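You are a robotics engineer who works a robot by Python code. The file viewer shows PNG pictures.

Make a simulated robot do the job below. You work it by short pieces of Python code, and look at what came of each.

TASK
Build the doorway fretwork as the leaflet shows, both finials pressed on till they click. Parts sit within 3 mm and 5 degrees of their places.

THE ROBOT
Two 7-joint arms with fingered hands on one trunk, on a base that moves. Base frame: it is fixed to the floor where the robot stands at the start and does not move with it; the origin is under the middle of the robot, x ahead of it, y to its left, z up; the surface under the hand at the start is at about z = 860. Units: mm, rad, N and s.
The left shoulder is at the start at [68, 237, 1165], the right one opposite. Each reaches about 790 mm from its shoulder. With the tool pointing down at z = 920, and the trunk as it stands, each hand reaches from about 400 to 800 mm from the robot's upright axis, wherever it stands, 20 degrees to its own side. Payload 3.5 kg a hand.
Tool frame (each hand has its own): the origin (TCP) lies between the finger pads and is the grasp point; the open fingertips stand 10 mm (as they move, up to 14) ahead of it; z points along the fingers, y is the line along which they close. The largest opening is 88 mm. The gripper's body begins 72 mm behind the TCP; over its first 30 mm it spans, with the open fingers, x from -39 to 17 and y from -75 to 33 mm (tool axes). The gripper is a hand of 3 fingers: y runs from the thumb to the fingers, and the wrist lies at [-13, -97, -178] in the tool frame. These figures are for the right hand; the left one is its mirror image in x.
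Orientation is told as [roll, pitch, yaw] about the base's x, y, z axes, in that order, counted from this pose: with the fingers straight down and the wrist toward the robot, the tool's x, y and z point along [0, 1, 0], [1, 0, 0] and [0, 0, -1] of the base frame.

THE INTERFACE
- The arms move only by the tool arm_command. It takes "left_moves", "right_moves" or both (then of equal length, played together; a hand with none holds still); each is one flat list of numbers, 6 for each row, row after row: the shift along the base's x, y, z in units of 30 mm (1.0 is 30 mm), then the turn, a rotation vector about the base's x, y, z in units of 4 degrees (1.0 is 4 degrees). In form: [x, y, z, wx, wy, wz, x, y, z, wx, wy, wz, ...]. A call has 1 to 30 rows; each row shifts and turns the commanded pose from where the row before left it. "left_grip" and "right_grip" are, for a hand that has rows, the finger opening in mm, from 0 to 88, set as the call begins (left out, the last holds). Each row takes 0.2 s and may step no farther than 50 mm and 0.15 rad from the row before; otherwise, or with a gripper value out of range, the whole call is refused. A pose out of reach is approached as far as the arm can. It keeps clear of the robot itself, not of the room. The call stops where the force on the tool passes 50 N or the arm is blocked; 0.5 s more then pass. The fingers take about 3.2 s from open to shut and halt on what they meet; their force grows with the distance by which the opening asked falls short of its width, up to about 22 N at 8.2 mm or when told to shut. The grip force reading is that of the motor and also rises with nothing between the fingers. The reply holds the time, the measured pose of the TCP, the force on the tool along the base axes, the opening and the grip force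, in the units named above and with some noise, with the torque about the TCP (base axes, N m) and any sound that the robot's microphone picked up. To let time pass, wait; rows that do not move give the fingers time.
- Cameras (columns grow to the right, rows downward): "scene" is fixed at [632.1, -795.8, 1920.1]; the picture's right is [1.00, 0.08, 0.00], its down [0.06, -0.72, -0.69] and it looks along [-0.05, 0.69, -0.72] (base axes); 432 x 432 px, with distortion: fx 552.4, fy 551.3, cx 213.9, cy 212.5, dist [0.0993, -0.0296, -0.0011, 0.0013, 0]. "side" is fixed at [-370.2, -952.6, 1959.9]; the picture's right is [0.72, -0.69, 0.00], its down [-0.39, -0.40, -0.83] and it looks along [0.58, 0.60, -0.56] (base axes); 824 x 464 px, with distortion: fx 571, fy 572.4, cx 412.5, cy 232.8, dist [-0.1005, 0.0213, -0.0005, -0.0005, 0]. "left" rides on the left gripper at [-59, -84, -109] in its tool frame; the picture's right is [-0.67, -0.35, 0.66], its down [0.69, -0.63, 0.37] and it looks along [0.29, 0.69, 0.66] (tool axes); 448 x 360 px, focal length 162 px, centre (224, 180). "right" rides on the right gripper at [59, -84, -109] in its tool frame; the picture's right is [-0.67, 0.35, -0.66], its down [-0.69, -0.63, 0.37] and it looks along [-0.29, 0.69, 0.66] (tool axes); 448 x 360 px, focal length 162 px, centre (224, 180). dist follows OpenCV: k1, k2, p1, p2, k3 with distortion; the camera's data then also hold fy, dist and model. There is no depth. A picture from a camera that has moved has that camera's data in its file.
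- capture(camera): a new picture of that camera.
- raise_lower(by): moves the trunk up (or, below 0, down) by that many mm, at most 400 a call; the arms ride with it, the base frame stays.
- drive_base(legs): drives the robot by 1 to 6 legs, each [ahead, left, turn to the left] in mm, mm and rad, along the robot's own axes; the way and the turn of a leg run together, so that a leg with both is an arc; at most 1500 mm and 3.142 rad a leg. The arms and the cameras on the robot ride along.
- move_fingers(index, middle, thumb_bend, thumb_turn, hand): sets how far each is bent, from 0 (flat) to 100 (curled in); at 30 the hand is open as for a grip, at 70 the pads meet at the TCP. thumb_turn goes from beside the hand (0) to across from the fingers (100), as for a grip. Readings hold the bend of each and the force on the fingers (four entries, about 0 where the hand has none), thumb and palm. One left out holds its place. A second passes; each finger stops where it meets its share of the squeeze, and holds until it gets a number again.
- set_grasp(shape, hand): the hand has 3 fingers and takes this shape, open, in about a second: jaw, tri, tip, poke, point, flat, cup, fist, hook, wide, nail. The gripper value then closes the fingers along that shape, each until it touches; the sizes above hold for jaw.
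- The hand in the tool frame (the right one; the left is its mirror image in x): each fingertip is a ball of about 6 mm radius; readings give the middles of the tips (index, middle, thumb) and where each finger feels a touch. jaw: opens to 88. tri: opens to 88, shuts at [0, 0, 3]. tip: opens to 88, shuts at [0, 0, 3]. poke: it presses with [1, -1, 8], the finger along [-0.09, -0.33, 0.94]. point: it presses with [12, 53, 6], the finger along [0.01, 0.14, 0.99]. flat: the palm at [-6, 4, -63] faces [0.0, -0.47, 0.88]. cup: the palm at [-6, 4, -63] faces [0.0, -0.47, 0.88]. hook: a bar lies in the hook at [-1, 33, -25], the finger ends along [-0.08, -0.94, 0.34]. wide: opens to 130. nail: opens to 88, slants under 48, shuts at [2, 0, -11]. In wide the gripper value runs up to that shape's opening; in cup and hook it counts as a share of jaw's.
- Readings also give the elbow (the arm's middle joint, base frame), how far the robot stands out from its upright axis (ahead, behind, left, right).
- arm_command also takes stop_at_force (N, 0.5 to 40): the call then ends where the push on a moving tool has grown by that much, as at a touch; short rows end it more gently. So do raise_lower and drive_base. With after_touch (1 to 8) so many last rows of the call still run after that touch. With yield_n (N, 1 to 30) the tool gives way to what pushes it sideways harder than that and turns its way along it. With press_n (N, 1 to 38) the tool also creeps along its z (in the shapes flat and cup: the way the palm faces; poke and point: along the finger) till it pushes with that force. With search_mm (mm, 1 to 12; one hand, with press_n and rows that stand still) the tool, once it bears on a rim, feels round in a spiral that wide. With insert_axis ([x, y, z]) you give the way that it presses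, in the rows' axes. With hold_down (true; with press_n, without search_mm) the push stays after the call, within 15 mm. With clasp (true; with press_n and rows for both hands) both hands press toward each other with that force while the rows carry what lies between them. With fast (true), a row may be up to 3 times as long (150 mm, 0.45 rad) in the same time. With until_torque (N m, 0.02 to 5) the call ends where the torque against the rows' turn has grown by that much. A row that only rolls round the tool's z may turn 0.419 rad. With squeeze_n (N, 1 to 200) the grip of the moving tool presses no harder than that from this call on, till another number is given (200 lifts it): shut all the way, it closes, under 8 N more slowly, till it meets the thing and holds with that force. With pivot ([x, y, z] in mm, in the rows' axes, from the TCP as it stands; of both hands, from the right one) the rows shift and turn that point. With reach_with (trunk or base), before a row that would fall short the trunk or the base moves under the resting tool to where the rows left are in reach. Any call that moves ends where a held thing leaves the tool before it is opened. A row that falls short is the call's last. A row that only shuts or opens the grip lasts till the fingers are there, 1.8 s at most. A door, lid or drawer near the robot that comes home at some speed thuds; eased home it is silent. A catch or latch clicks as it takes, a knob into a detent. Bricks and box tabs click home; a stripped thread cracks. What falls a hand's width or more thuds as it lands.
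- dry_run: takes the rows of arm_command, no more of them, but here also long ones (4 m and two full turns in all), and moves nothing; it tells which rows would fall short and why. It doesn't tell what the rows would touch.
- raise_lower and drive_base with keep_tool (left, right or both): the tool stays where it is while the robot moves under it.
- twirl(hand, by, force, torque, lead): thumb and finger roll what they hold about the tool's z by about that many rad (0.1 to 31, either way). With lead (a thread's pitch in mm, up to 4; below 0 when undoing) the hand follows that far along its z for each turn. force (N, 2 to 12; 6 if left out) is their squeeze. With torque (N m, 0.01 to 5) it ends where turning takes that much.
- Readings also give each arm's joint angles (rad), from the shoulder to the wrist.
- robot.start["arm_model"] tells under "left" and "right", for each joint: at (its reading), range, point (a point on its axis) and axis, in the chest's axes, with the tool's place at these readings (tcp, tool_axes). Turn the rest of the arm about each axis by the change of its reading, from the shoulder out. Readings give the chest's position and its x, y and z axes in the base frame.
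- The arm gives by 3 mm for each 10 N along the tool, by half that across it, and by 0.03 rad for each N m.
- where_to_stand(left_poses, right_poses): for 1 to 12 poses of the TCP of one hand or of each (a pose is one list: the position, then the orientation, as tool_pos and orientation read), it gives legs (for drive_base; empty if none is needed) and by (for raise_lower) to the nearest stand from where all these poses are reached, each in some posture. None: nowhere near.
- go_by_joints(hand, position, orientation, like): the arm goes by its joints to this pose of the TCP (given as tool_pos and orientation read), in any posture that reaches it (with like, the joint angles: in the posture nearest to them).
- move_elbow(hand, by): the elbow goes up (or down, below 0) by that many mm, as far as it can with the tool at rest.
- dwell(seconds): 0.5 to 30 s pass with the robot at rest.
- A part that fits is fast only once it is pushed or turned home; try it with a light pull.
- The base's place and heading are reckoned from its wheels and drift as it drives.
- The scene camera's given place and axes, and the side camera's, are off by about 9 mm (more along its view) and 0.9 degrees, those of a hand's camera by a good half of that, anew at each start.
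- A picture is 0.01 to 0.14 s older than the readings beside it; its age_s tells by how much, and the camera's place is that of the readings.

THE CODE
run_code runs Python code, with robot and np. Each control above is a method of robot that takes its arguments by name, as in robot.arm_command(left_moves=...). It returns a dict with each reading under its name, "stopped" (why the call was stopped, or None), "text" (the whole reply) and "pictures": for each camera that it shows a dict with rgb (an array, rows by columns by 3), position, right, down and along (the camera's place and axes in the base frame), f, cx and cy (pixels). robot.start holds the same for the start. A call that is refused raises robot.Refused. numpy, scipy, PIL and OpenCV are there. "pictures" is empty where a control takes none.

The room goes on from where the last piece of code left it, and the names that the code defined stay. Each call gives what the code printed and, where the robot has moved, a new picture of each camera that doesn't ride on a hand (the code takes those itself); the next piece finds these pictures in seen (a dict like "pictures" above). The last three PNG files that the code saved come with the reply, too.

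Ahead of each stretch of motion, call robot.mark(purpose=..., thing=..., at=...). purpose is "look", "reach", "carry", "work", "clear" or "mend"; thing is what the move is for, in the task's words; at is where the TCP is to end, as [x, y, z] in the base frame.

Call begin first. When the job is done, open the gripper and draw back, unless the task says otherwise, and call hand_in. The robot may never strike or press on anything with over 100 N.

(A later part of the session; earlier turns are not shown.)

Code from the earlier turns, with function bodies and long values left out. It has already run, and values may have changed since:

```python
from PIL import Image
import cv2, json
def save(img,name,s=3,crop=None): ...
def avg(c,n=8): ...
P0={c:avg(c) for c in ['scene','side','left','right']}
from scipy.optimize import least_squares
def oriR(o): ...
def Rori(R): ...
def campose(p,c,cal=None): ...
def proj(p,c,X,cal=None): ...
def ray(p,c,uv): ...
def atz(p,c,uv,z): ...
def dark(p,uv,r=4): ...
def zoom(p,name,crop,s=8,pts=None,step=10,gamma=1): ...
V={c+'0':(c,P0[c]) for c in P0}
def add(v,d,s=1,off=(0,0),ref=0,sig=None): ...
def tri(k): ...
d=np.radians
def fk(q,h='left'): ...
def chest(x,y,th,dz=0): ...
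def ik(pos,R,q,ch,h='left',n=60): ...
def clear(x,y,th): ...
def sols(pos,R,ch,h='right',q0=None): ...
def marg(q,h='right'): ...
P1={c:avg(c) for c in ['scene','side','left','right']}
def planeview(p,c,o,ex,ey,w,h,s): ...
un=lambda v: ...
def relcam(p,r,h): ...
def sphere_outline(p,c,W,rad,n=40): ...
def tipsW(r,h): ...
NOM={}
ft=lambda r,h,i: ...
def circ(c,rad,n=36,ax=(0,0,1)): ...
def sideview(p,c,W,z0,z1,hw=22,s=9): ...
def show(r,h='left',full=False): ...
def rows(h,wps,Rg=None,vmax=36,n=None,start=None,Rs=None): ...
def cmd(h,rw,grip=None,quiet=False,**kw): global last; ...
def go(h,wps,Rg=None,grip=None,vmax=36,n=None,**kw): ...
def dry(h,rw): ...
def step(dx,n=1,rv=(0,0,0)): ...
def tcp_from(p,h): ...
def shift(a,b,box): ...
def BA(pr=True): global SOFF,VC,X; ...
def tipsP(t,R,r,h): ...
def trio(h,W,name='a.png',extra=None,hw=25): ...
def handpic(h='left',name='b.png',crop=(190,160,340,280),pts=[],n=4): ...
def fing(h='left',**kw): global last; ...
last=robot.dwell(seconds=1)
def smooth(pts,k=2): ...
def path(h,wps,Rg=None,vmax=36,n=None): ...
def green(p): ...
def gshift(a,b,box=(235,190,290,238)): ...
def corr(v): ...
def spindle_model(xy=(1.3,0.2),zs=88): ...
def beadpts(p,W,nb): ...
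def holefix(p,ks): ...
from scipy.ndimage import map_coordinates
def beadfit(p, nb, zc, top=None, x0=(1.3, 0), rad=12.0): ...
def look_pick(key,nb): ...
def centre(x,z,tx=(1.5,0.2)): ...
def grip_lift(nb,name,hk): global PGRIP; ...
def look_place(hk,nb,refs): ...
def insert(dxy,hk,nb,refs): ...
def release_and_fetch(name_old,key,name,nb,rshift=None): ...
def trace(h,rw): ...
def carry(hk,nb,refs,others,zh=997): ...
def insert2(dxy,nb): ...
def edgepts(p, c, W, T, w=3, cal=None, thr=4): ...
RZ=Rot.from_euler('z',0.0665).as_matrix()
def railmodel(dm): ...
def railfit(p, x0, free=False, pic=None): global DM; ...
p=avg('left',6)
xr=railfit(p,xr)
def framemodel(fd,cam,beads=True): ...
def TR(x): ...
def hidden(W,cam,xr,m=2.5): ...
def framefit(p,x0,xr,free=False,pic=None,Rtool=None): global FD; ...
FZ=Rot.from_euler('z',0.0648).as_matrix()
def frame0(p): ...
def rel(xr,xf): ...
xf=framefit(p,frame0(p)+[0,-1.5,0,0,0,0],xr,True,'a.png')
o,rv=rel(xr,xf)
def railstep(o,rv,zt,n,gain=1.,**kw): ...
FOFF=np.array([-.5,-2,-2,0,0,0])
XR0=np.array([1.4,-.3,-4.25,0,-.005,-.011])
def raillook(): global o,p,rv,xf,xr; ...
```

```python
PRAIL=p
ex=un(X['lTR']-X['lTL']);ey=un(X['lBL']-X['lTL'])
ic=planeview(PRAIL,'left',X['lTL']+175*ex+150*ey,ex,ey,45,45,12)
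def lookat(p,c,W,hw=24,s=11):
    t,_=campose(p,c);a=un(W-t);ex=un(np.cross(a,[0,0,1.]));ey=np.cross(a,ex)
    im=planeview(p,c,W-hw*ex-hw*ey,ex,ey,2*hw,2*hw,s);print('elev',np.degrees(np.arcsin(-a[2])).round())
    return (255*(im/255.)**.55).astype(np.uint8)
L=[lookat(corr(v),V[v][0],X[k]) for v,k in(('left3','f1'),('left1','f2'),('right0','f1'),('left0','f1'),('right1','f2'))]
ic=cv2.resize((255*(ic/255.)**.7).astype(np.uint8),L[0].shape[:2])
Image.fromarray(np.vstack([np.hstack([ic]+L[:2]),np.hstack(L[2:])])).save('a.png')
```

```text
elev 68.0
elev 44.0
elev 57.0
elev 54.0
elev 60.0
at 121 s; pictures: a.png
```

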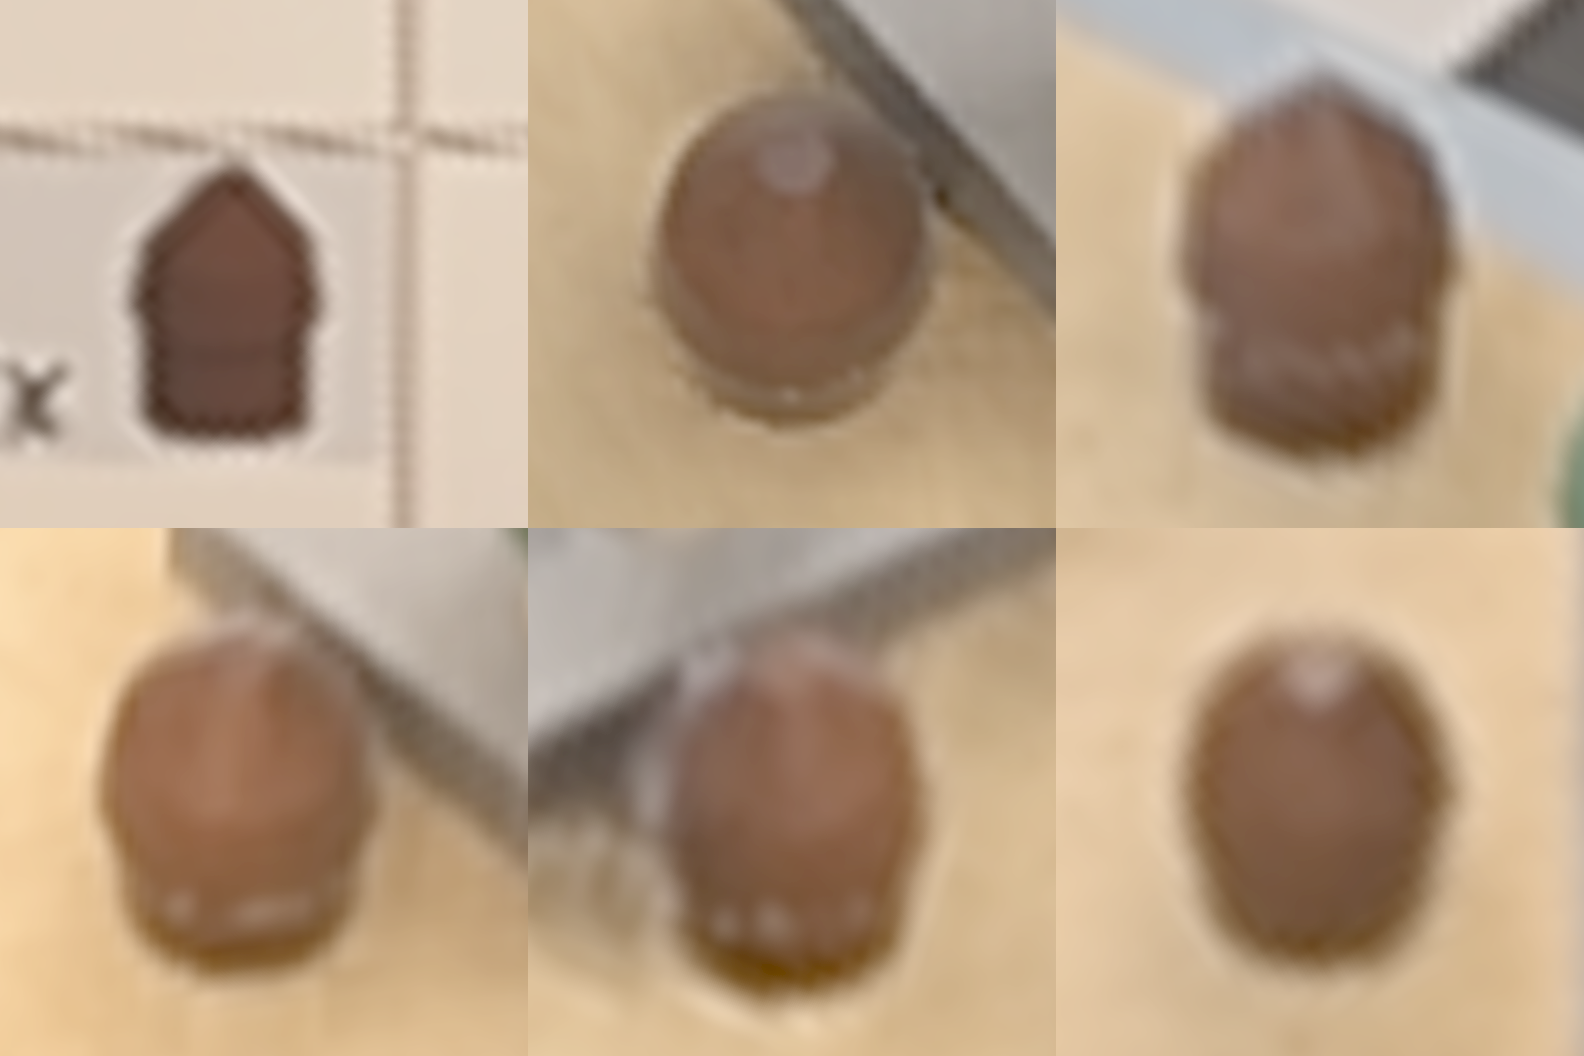

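```python
FP=np.array([11,11.4,12.3,18.5,11,25.5,3,35.5,37.5])
def finpts(fp,n=72):
    k=np.linspace(0,2*np.pi,n,endpoint=False)
    return np.vstack([np.stack([r*np.cos(k),r*np.sin(k),0*k+z],1) for r,z in((fp[0],0),(fp[0],fp[1]),(fp[2],fp[3]),(fp[4],fp[5]),(fp[6],fp[7]),(.01,fp[8]))])
DIRS=np.array([[np.cos(k),np.sin(k)] for k in np.linspace(0,2*np.pi,72,endpoint=False)])
def finedges(p,c,W,w,thr=25):
    uv=proj(p,c,W);I=(uv@DIRS.T).argmax(0);im=p['rgb'].astype(float).mean(2);out=[];s=np.arange(-w-1,w+1.01,.125)
    for j,i in enumerate(I):
        n=DIRS[j];Q=uv[i]+s[:,None]*n-.5;pr=map_coordinates(im,[Q[:,1],Q[:,0]],order=1);g=pr[12:]-pr[:-12];ss=s[6:-6];k=g.argmax()
        if g[k]<thr or k<2 or k>len(g)-3: continue
        ww=np.clip(g-.6*g[k],0,None)*(np.abs(ss-ss[k])<1.3);out.append((j,uv[i]+n*(ww*ss).sum()/ww.sum()))
    return out
def finres(p,c,W,E):
    S=(proj(p,c,W)@DIRS.T).max(0);return np.array([S[j]-e@DIRS[j] for j,e in E])
pr_=avg('right',4)
FV=[(corr('left3'),'left',0),(corr('left2'),'left',0),(corr('left5'),'left',0),(corr('left1'),'left',0),(corr('left1'),'left',1),(corr('right1'),'right',1),(P1['side'],'side',0),(P1['side'],'side',1),(P0['scene'],'scene',1),(P1['scene'],'scene',0)]
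x=np.concatenate([X['f1'][:2],X['f2'][:2],[868.7],FP]);F00=x.copy()
for w in(2.5,1.5,1):
    Wf=lambda x,i:finpts(x[5:])+[x[2*i],x[2*i+1],x[4]]
    Es=[finedges(q,c,Wf(x,i),w) for q,c,i in FV]
    s=least_squares(lambda x:np.concatenate([finres(q,c,Wf(x,i),E) for (q,c,i),E in zip(FV,Es)]+[(x[4:]-F00[4:])*.5]),x,loss='soft_l1',f_scale=.3);x=s.x
print(x.round(2),np.median(np.abs(s.fun)));FP=x[5:];F1=np.array([*x[:2],868.7]);F2=np.array([*x[2:4],868.7])
n_=RZ@[1,0,0];print('f1 to rack edge',(X['kNL']-F1)@n_)
RF2=oriR([0,0,d(-22)])
c=np.array(last['left_tool_pos']);g=F2-RF2@[1.5,0,0];g[2]=894
rw=path('left',[[c[0],c[1],1035],[c[0]+15,c[1]-25,1065],[580,170,1062],[730,-215,990],[g[0],g[1],945],g],Rg=RF2,vmax=40)
print(len(rw));dry('left',np.vstack([rw,step([0,0,-13])]))
```

```text
[ 619.76   73.86  756.9  -257.5   869.26   11.21   11.4    12.66   14.94   11.29   24.62    2.57   35.02   37.07] 0.15141559081456535
f1 to rack edge 20.66680562024223
24
every row is in reach
left fingertips at the last pose, as now bent (base frame): [[774.0, -270.0, 875.0], [779.0, -258.0, 876.0], [737.0, -251.0, 877.0]]
at 121 s; pictures: scene, side
```

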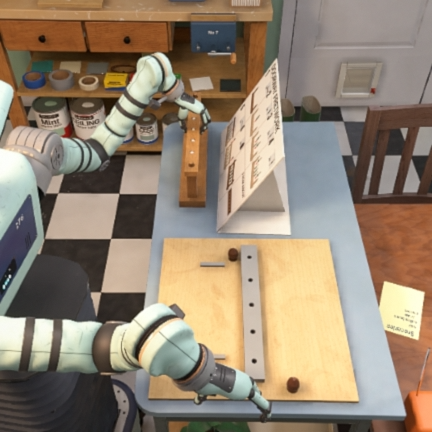

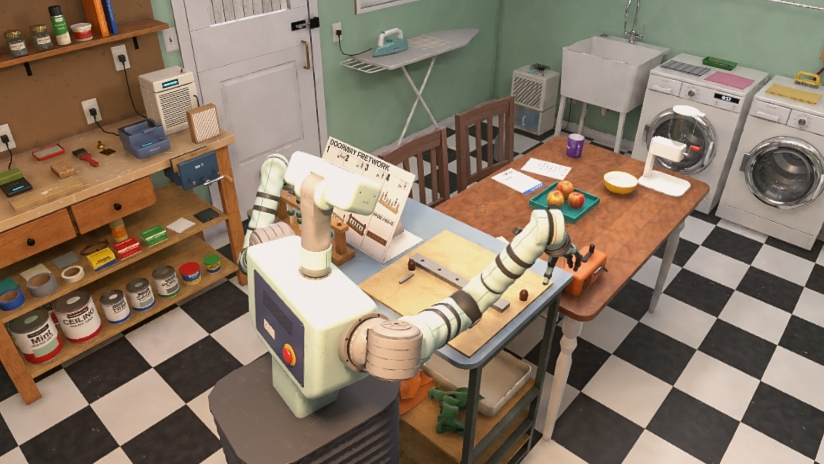

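```python
robot.mark(purpose='clear',thing='top rail',at=[float(c[0]),float(c[1]),1030.])
cmd('left',step([0,0,0]),46,quiet=True)
PRAIL2=avg('left',4)
robot.mark(purpose='reach',thing='first finial',at=[float(g[0]),float(g[1]),882.])
rw=path('left',[[c[0],c[1],1035],[c[0]+15,c[1]-25,1065],[580,170,1062],[730,-215,990],[g[0],g[1],945],g],Rg=RF2,vmax=40)
cmd('left',rw)
def finlook(F,x0=None,pic='b.png',zfix=None):
    p=avg('left',6);t,R=tcp_from(p,'left');t2=(t+last['left_tool_pos'])/2;N=dict(NOM['left']);N['rgb']=p['rgb']
    m=R.T@(F-t2);print('tcp',t.round(1),'by map',m.round(2));x=np.zeros(2) if x0 is None else x0
    Wf=lambda x:(finpts(FP)+F+[x[0],x[1],0]-t2)@R
    for w in(4,2.5,1.2):
        E=finedges(N,'left',Wf(x),w,35);s=least_squares(lambda x:finres(N,'left',Wf(x),E),x,loss='cauchy',f_scale=.4);x=s.x
    m=R.T@(F+[x[0],x[1],0]-t2);print('finial foot in tool',m.round(2),'n',len(E),'res',np.median(s.fun).round(2),np.std(s.fun).round(2))
    uv=proj(N,'left',Wf(x));zoom(p,pic,(190,160,300,250),12,pts=list(uv[(uv@DIRS.T).argmax(0)]),gamma=.6)
    return p,m,R
p,m,R=finlook(F2);trio('left',F2+[0,0,20]);
zoom(p,'c.png',(0,0,448,360),3,pts=[proj(p,'left',X[k]) for k in X if k[0] in 'bk'],step=20);
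```

```text
t 129.5 stop None pos [755.7, -259.0, 892.9] ori [0.005, -0.002, -0.389] F [-0.1, -0.3, 0.4] T [-0.02, 0.0, -0.02] open 45.6 gf 0.1
   tips [[-4.9, 29.4, 3.9], [9.9, 29.3, 3.6], [-0.7, -30.2, 2.9]] ff [0.0, 0.0, 0.1, 0.0, 0.0, 0.0] elbow [460.9, -7.2, 1072.6] q [1.389, 0.059, -0.74, 0.703, 0.906, -1.253, 0.89]
    {"left joints allow a turn about the tool's z of": [0.524, -0.524]}
tcp [ 755.7 -260.4  892.8] by map [ 2.4   0.25 24.15]
finial foot in tool [ 1.72  0.07 24.15] n 59 res -0.16 0.35
at 130 s; pictures: scene, side, b.png, a.png, c.png
```

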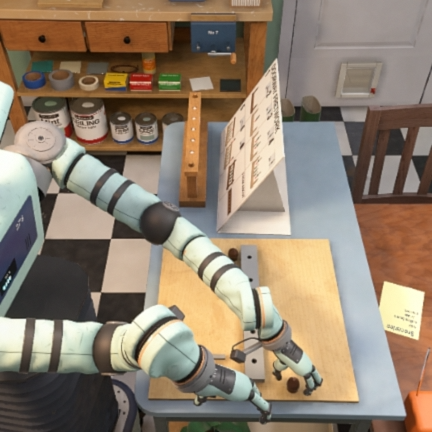

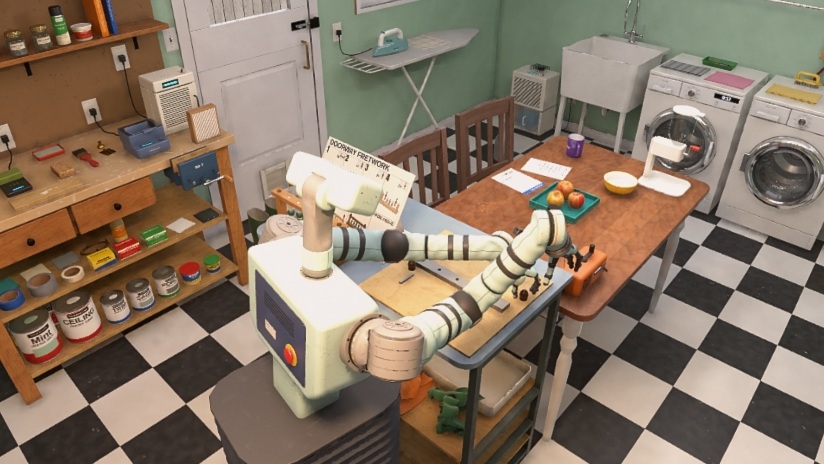

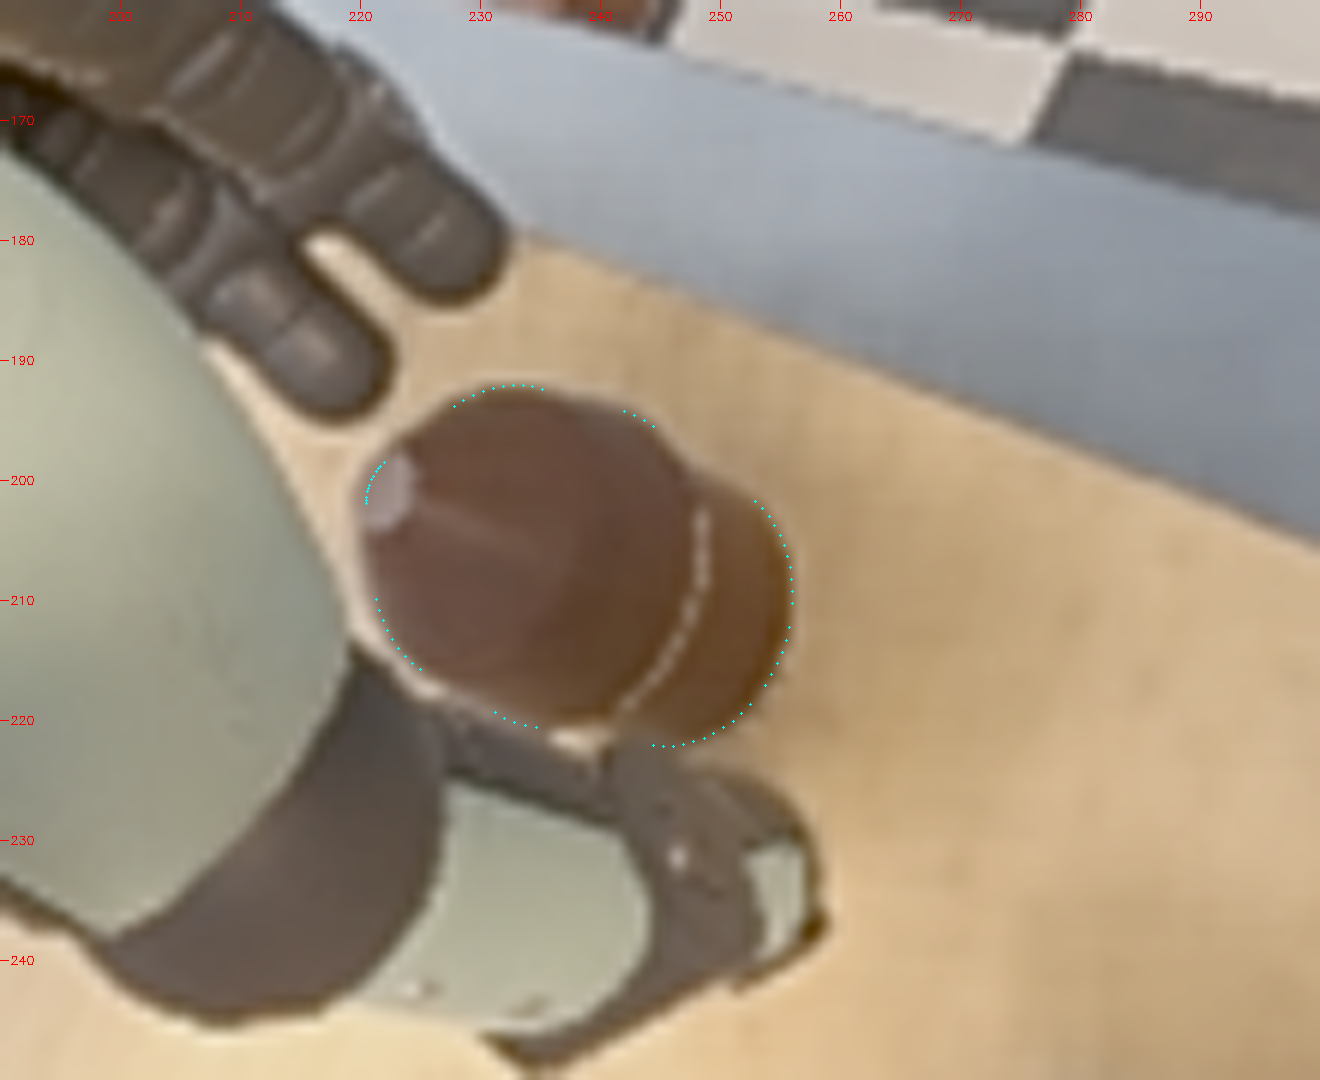

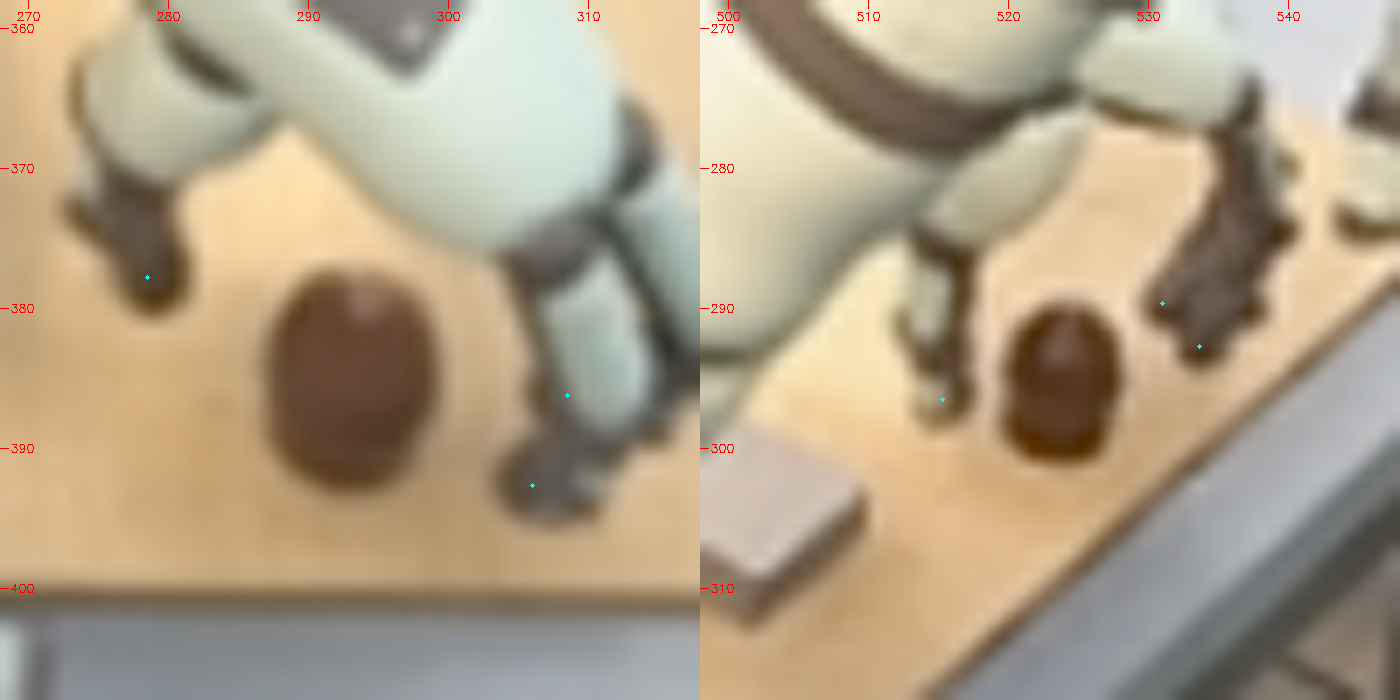

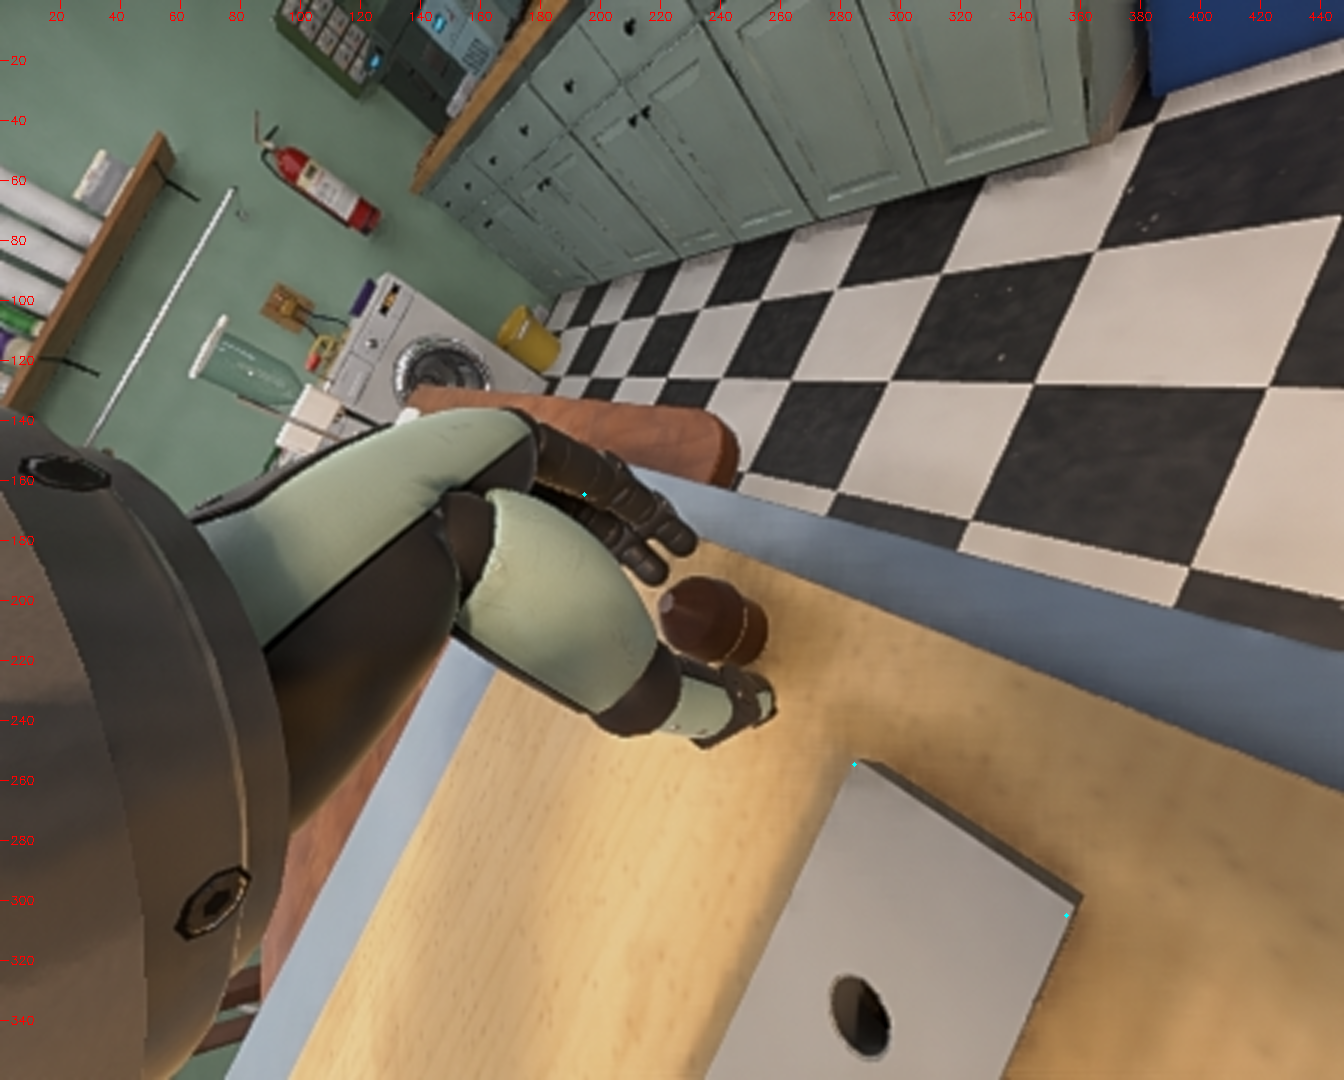

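```python
dx=R@np.array([m[0]-1.3,m[1]-.3,0]);dx[2]=-10.3
cmd('left',step(dx,3),30,squeeze_n=7)
p,m,R=finlook(F2);trio('left',F2+[0,0,20]);PF0=p
```

```text
t 130.6 stop None pos [756.1, -258.1, 881.1] ori [0.004, -0.003, -0.39] F [0.3, 0.2, 0.1] T [0.02, 0.02, -0.02] open 30.0 gf 0.1
   tips [[-5.1, 20.7, 3.5], [8.4, 20.4, 3.5], [0.4, -22.8, 3.5]] ff [0.0, 0.0, 0.0, 0.0, 0.0, 0.0] elbow [461.9, -7.6, 1071.2] q [1.381, 0.051, -0.747, 0.681, 0.894, -1.22, 0.876]
    {"left joints allow a turn about the tool's z of": [0.524, -0.524]}
tcp [ 756.9 -258.8  883. ] by map [ 0.96 -0.   13.33]
finial foot in tool [ 0.93  0.21 13.33] n 22 res -0.02 0.2
at 131 s; pictures: scene, side, b.png, a.png
```

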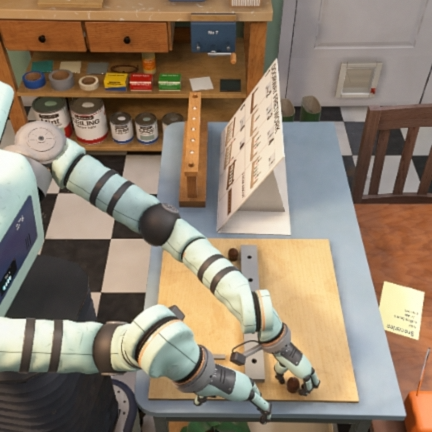

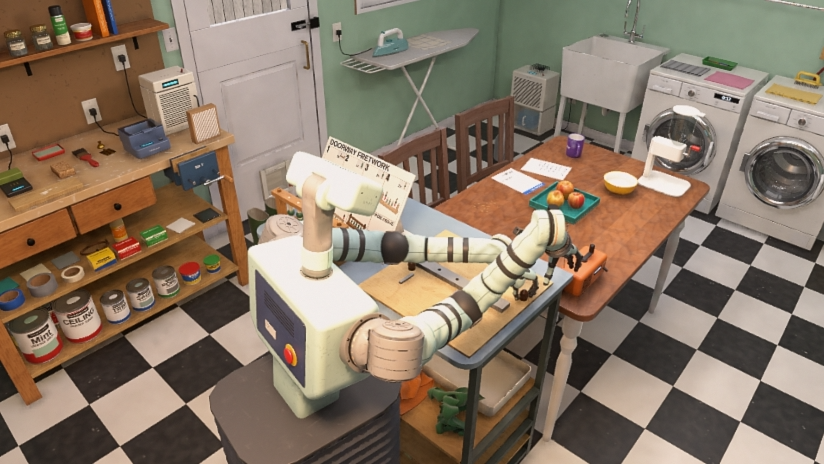

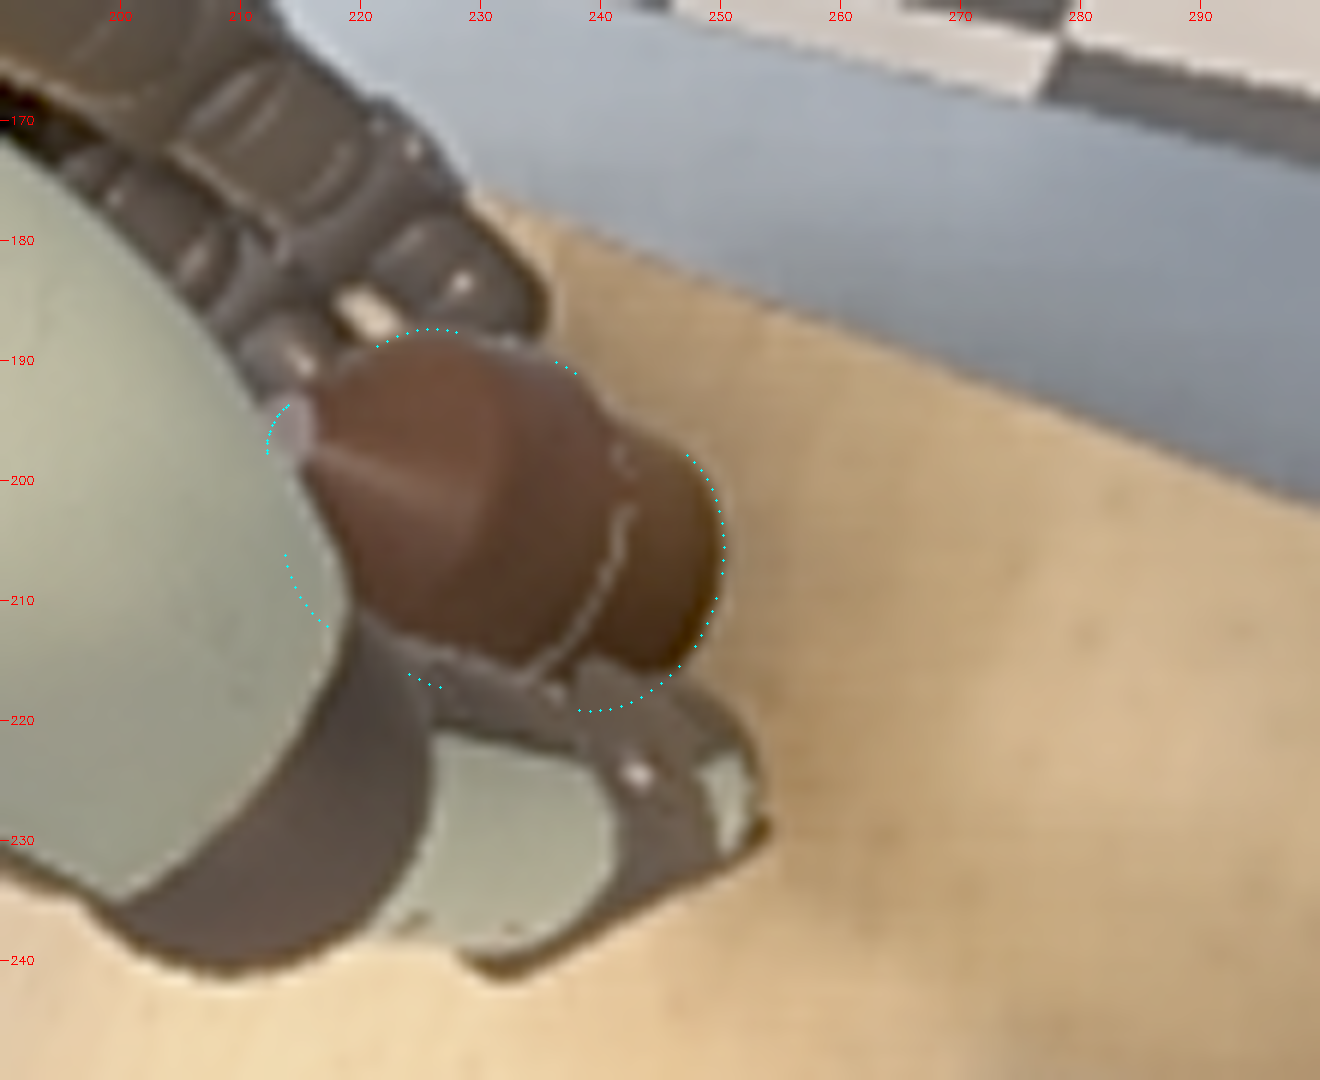

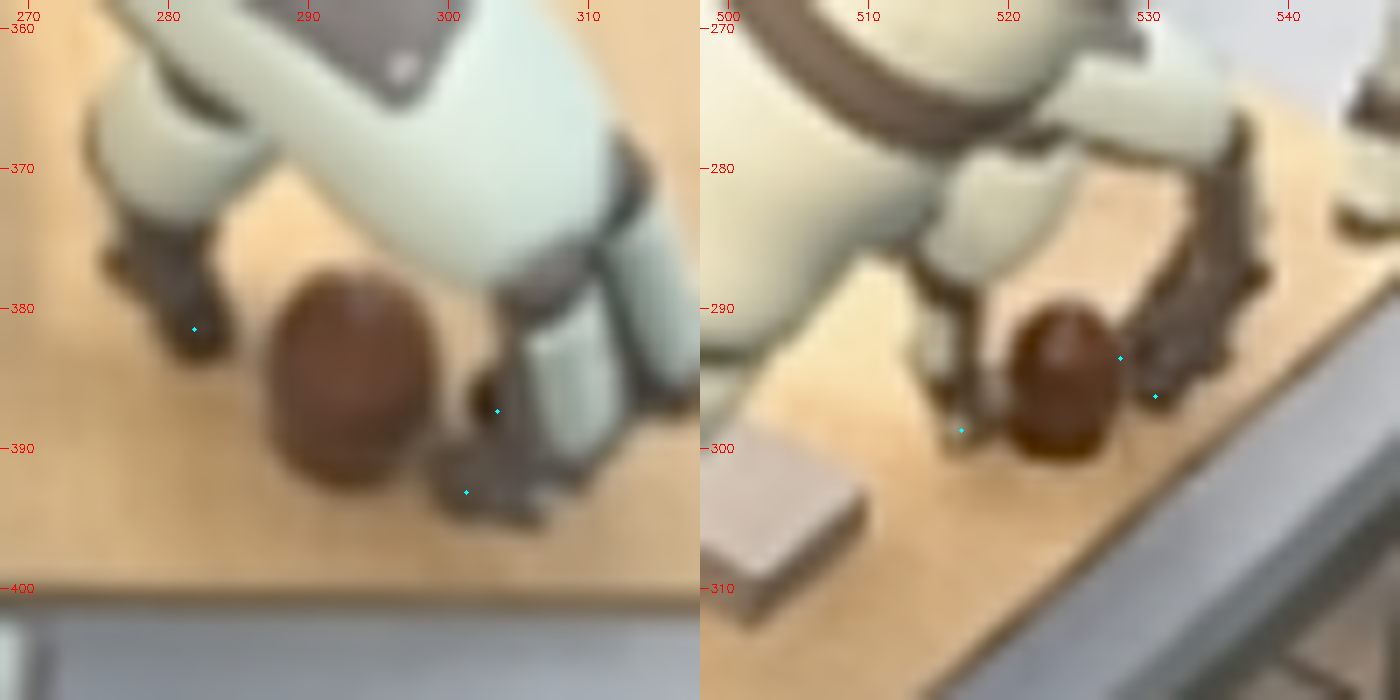

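```python
fing(index=62.2,middle=63.5,thumb_bend=64.4)
p,m,R=finlook(F2);PF1=p
```

```text
t 131.9 stop None pos [756.2, -258.1, 881.3] ori [0.004, -0.003, -0.39] F [-0.4, 0.2, 0.5] T [0.02, -0.01, 0.0] open 15.5 gf 4.4
   tips [[-5.0, 15.5, 4.0], [8.4, 15.3, 3.7], [-1.1, -15.1, 3.1]] ff [1.8, 3.0, 0.0, 0.0, 4.2, 0.0] elbow [461.9, -7.6, 1071.2] q [1.381, 0.051, -0.747, 0.681, 0.894, -1.22, 0.876]
    {'left_mean force': [-0.18, 0.01, 0.03], 'left_touch': [[-1.4, 11.4, 3.2], [7.9, 11.2, 2.8], [1.2, -11.0, 0.9]], 'right_mean force': [-0.23, 0.06, 0.27]}
   bend [62.0, 62.0, 64.0, 100.0]
tcp [ 757.1 -258.8  883.2] by map [ 0.91 -0.1  13.54]
finial foot in tool [ 1.43  0.8  13.54] n 14 res -0.02 0.17
at 132 s; pictures: scene, side, b.png
```

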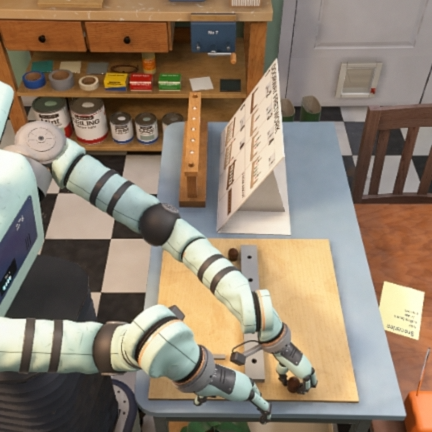

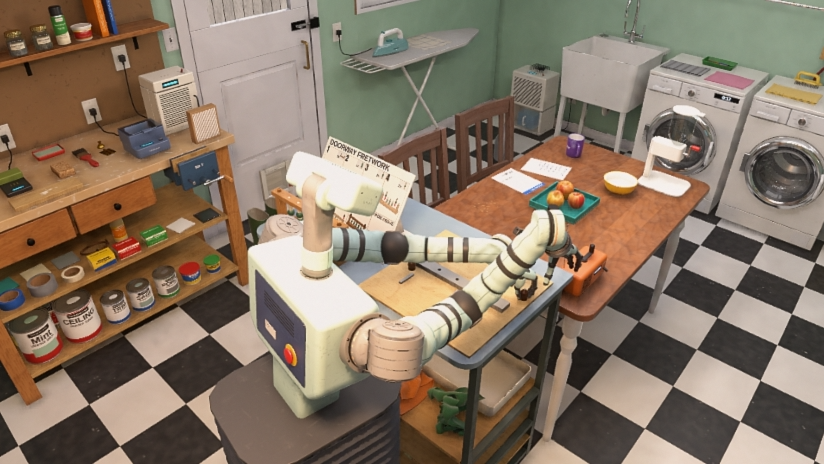

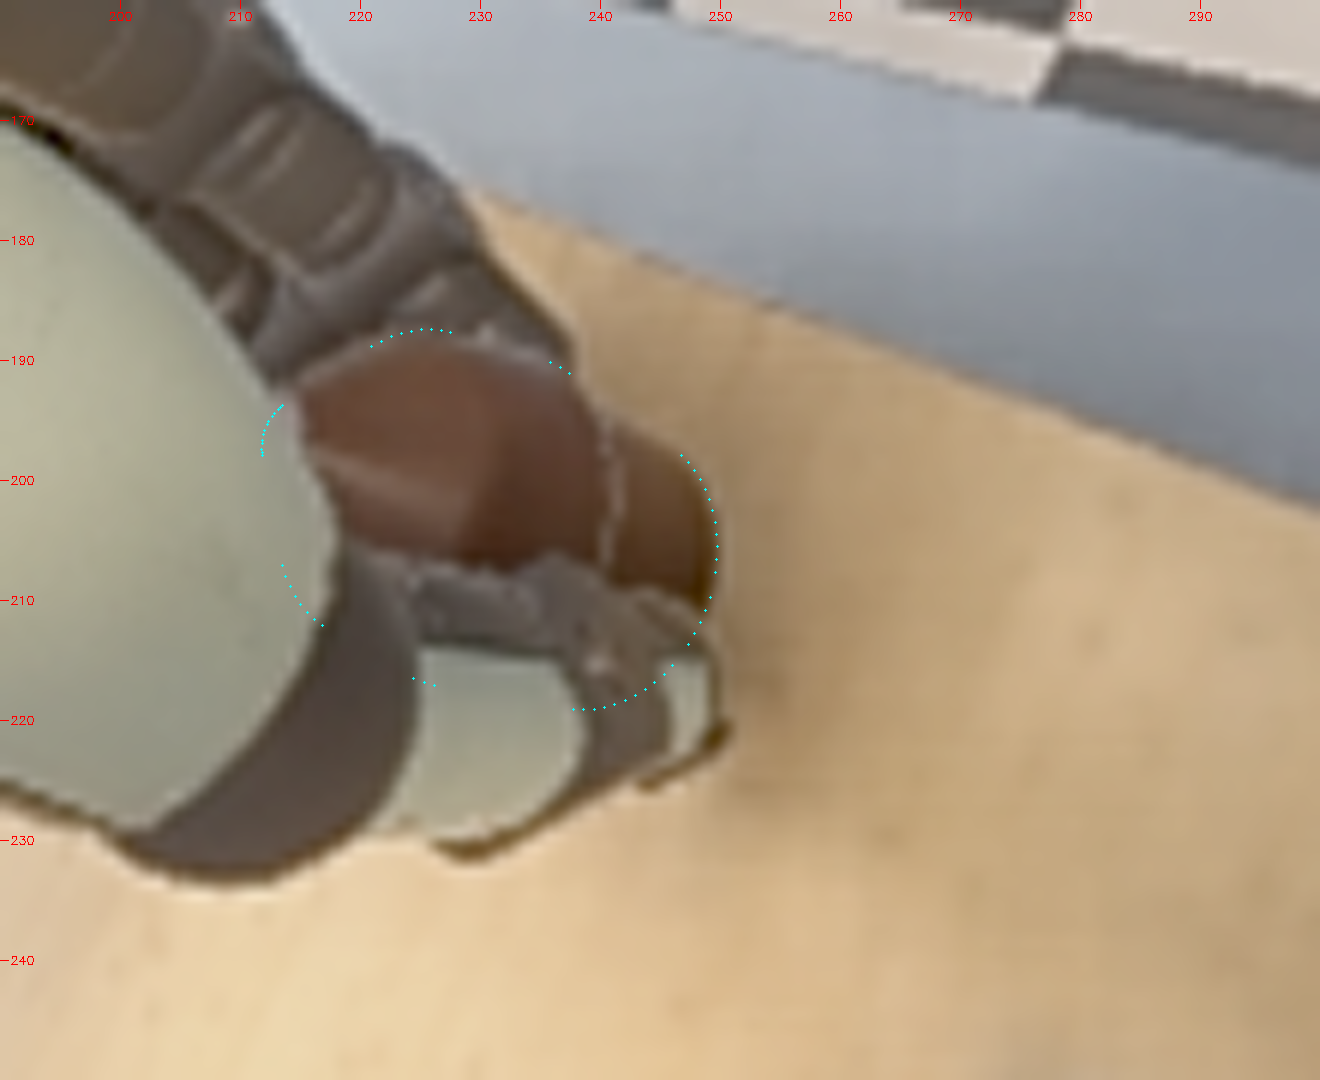

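```python
robot.mark(purpose='carry',thing='first finial',at=[499,272,1004])
cmd('left',np.vstack([step([0,0,5],1),step([-2,2,17],2)]))
p=avg('left',6);PF2=p
Image.fromarray(np.hstack([zoom(q,None,(205,175,260,235),13,gamma=.6) for q in(PF1,PF2)])).save('b.png')
trio('left',F2+[0,0,35]);
```

```text
t 132.9 stop None pos [753.4, -256.1, 904.6] ori [0.003, -0.001, -0.387] F [-0.5, 0.2, 0.1] T [0.0, -0.01, 0.0] open 15.1 gf 4.9
   tips [[-5.1, 15.2, 2.9], [8.5, 14.1, 4.0], [-1.1, -15.1, 3.1]] ff [1.8, 2.9, 0.1, 0.1, 4.4, 0.0] elbow [466.7, -1.9, 1071.0] q [1.381, 0.08, -0.723, 0.771, 0.916, -1.316, 0.918]
    {'left_touch': [[-2.8, 11.5, 2.9], [7.8, 9.9, 3.1], [0.4, -11.1, 1.1]], "left joints allow a turn about the tool's z of": [0.524, -0.524]}
at 133 s; pictures: scene, side, b.png, a.png
```

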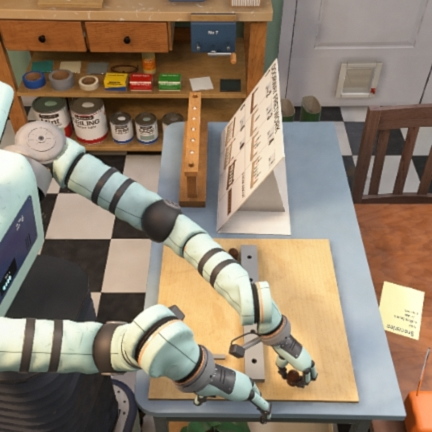

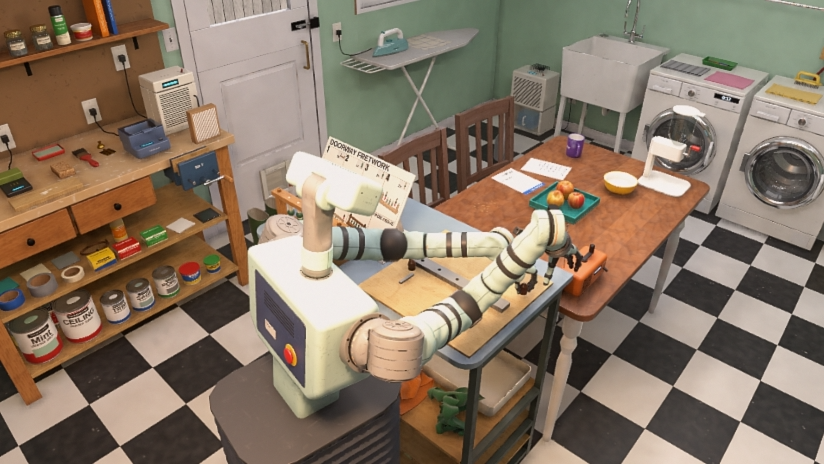

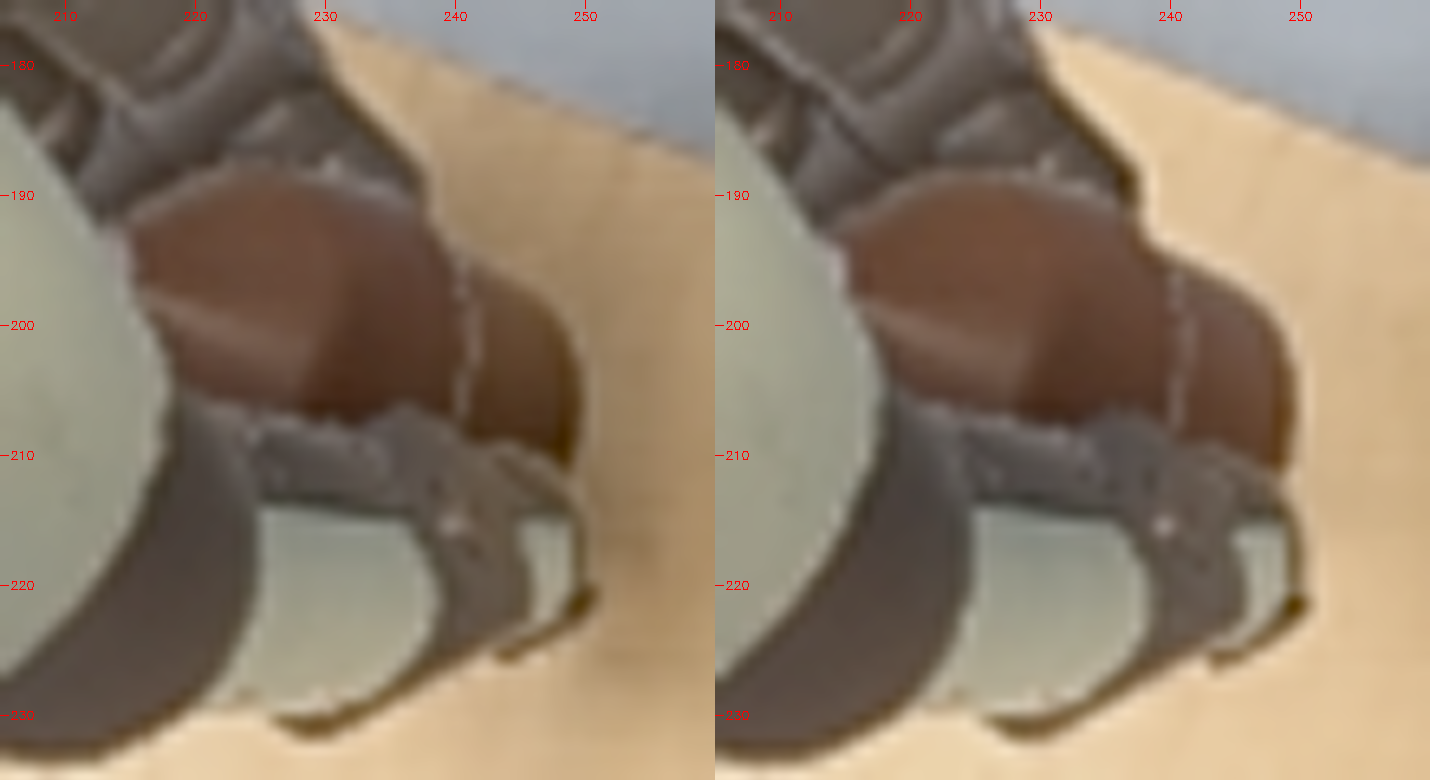

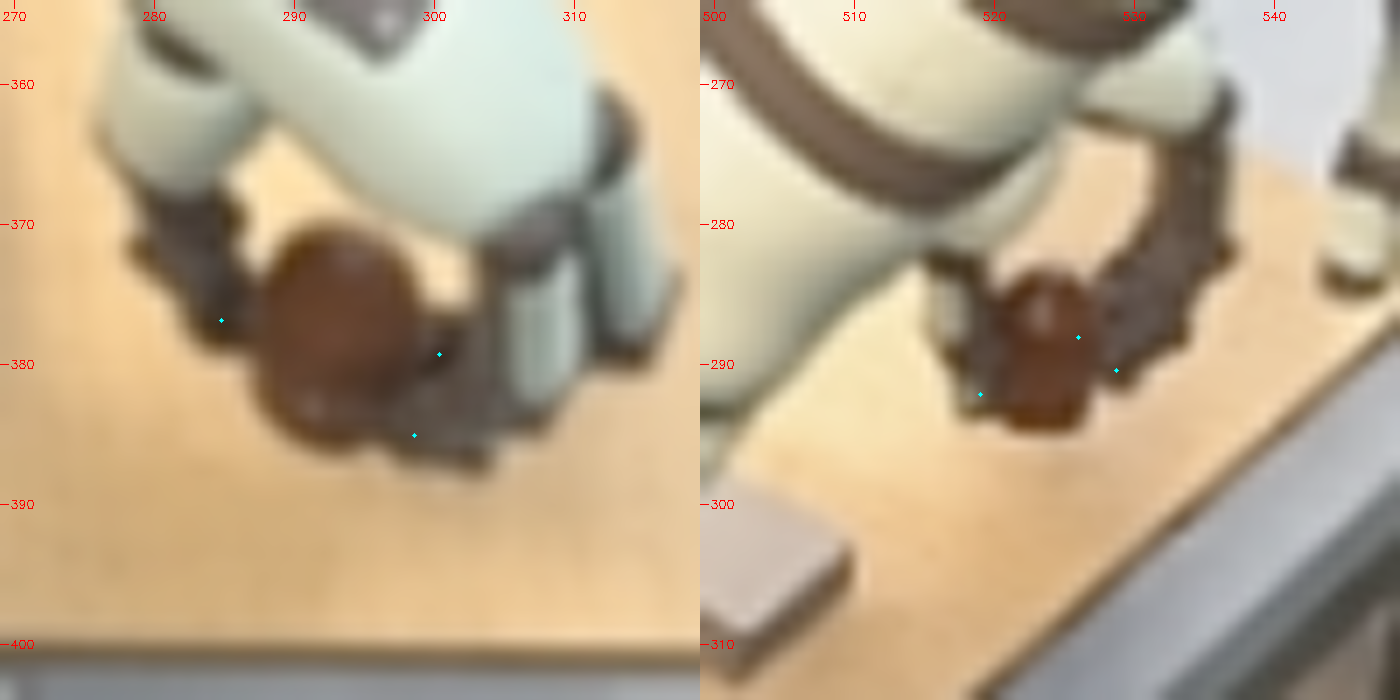

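```python
PINR=X['h3']+FZ@[0,-154.6,117.3];PINL=X['h3']+FZ@[0,154.6,117.3];print(PINR,PINL)
RP=oriR([0,0,d(-15)]);g=PINR-RP@[1.4,.7,0]+[-.8,0,38.5]
rw=path('left',[[740,-220,990],[600,80,1066],[g[0]+4,g[1]-8,1068],g],Rg=RP,vmax=34)
d_=robot.dry_run(left_moves=[float(x) for x in np.vstack([rw,step([0,0,-40])]).ravel()])['text'];assert d_.startswith('every'),d_
cmd('left',rw)
def railtop(xf): 
    t,R=TR(xf);x=np.array(xf);x[:3]=t+R@[0,0,105.7];return x
def pinlook(sgn,fm,name=None):
    global p,xf
    p=avg('left',6);t,R=tcp_from(p,'left');print('tcp',t.round(1))
    x0=frame0(p)+[0,0,-1,0,0,0];xf=framefit(p,x0,railtop(x0));xf=framefit(p,xf,railtop(xf),pic='a.png');tf,Rf=TR(xf)
    pin=tf+Rf@[0,sgn*154.6,117.3];print('pin top in tool',pin.round(2))
    N=NOM['left'];uv=proj(N,'left',finpts(FP)@Rf.T+fm)
    zoom(p,'b.png',(195,165,305,255),12,pts=list(uv[(uv@DIRS.T).argmax(0)])+list(proj(N,'left',np.vstack([circ(pin,3.9,24,Rf[:,2]),circ(pin-11.6*Rf[:,2],8.1,30,Rf[:,2])]))),gamma=.6)
    trio('left',(PINR if sgn<0 else PINL)+[0,0,10],name='c.png',hw=20)
    return pin,R
FM=np.array([1.43,.8,13.5])
pin,R=pinlook(-1,FM)
```

```text
[ 499.78155124  274.64478141 1001.3834942 ] [ 479.7594104   583.19583695 1001.3834942 ]
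t 138.4 stop None pos [501.5, 274.1, 1040.1] ori [-0.008, -0.004, -0.26] F [0.3, 0.7, -1.0] T [0.01, -0.02, 0.02] open 15.0 gf 5.1
   tips [[-5.1, 15.2, 2.9], [8.5, 14.1, 4.0], [-1.1, -15.1, 3.1]] ff [1.7, 3.1, 0.1, 0.0, 4.4, 0.1] elbow [218.2, 365.9, 1009.1] q [0.061, 1.018, 0.766, 2.204, 2.082, -2.199, 0.901]
    {'left_touch': [[-2.9, 11.4, 3.3], [8.2, 9.6, 3.2], [0.9, -11.5, 1.2]], "left joints allow a turn about the tool's z of": [1.222, -2.094]}
tcp [ 500.6  273.1 1040.8]
frame in tool [148.04 -52.13 152.89] deg [ 0.36  0.13 18.67] n 59 med 0.07 sd [0.17 0.13 0.51] [0.13 0.15 0.08]
frame in tool [148.04 -52.13 152.89] deg [ 0.32  0.14 18.67] n 55 med 0.06 sd [0.17 0.13 0.52] [0.13 0.15 0.08]
pin top in tool [ 0.98 -2.27 36.49]
at 138 s; pictures: scene, side, a.png, b.png, c.png
```

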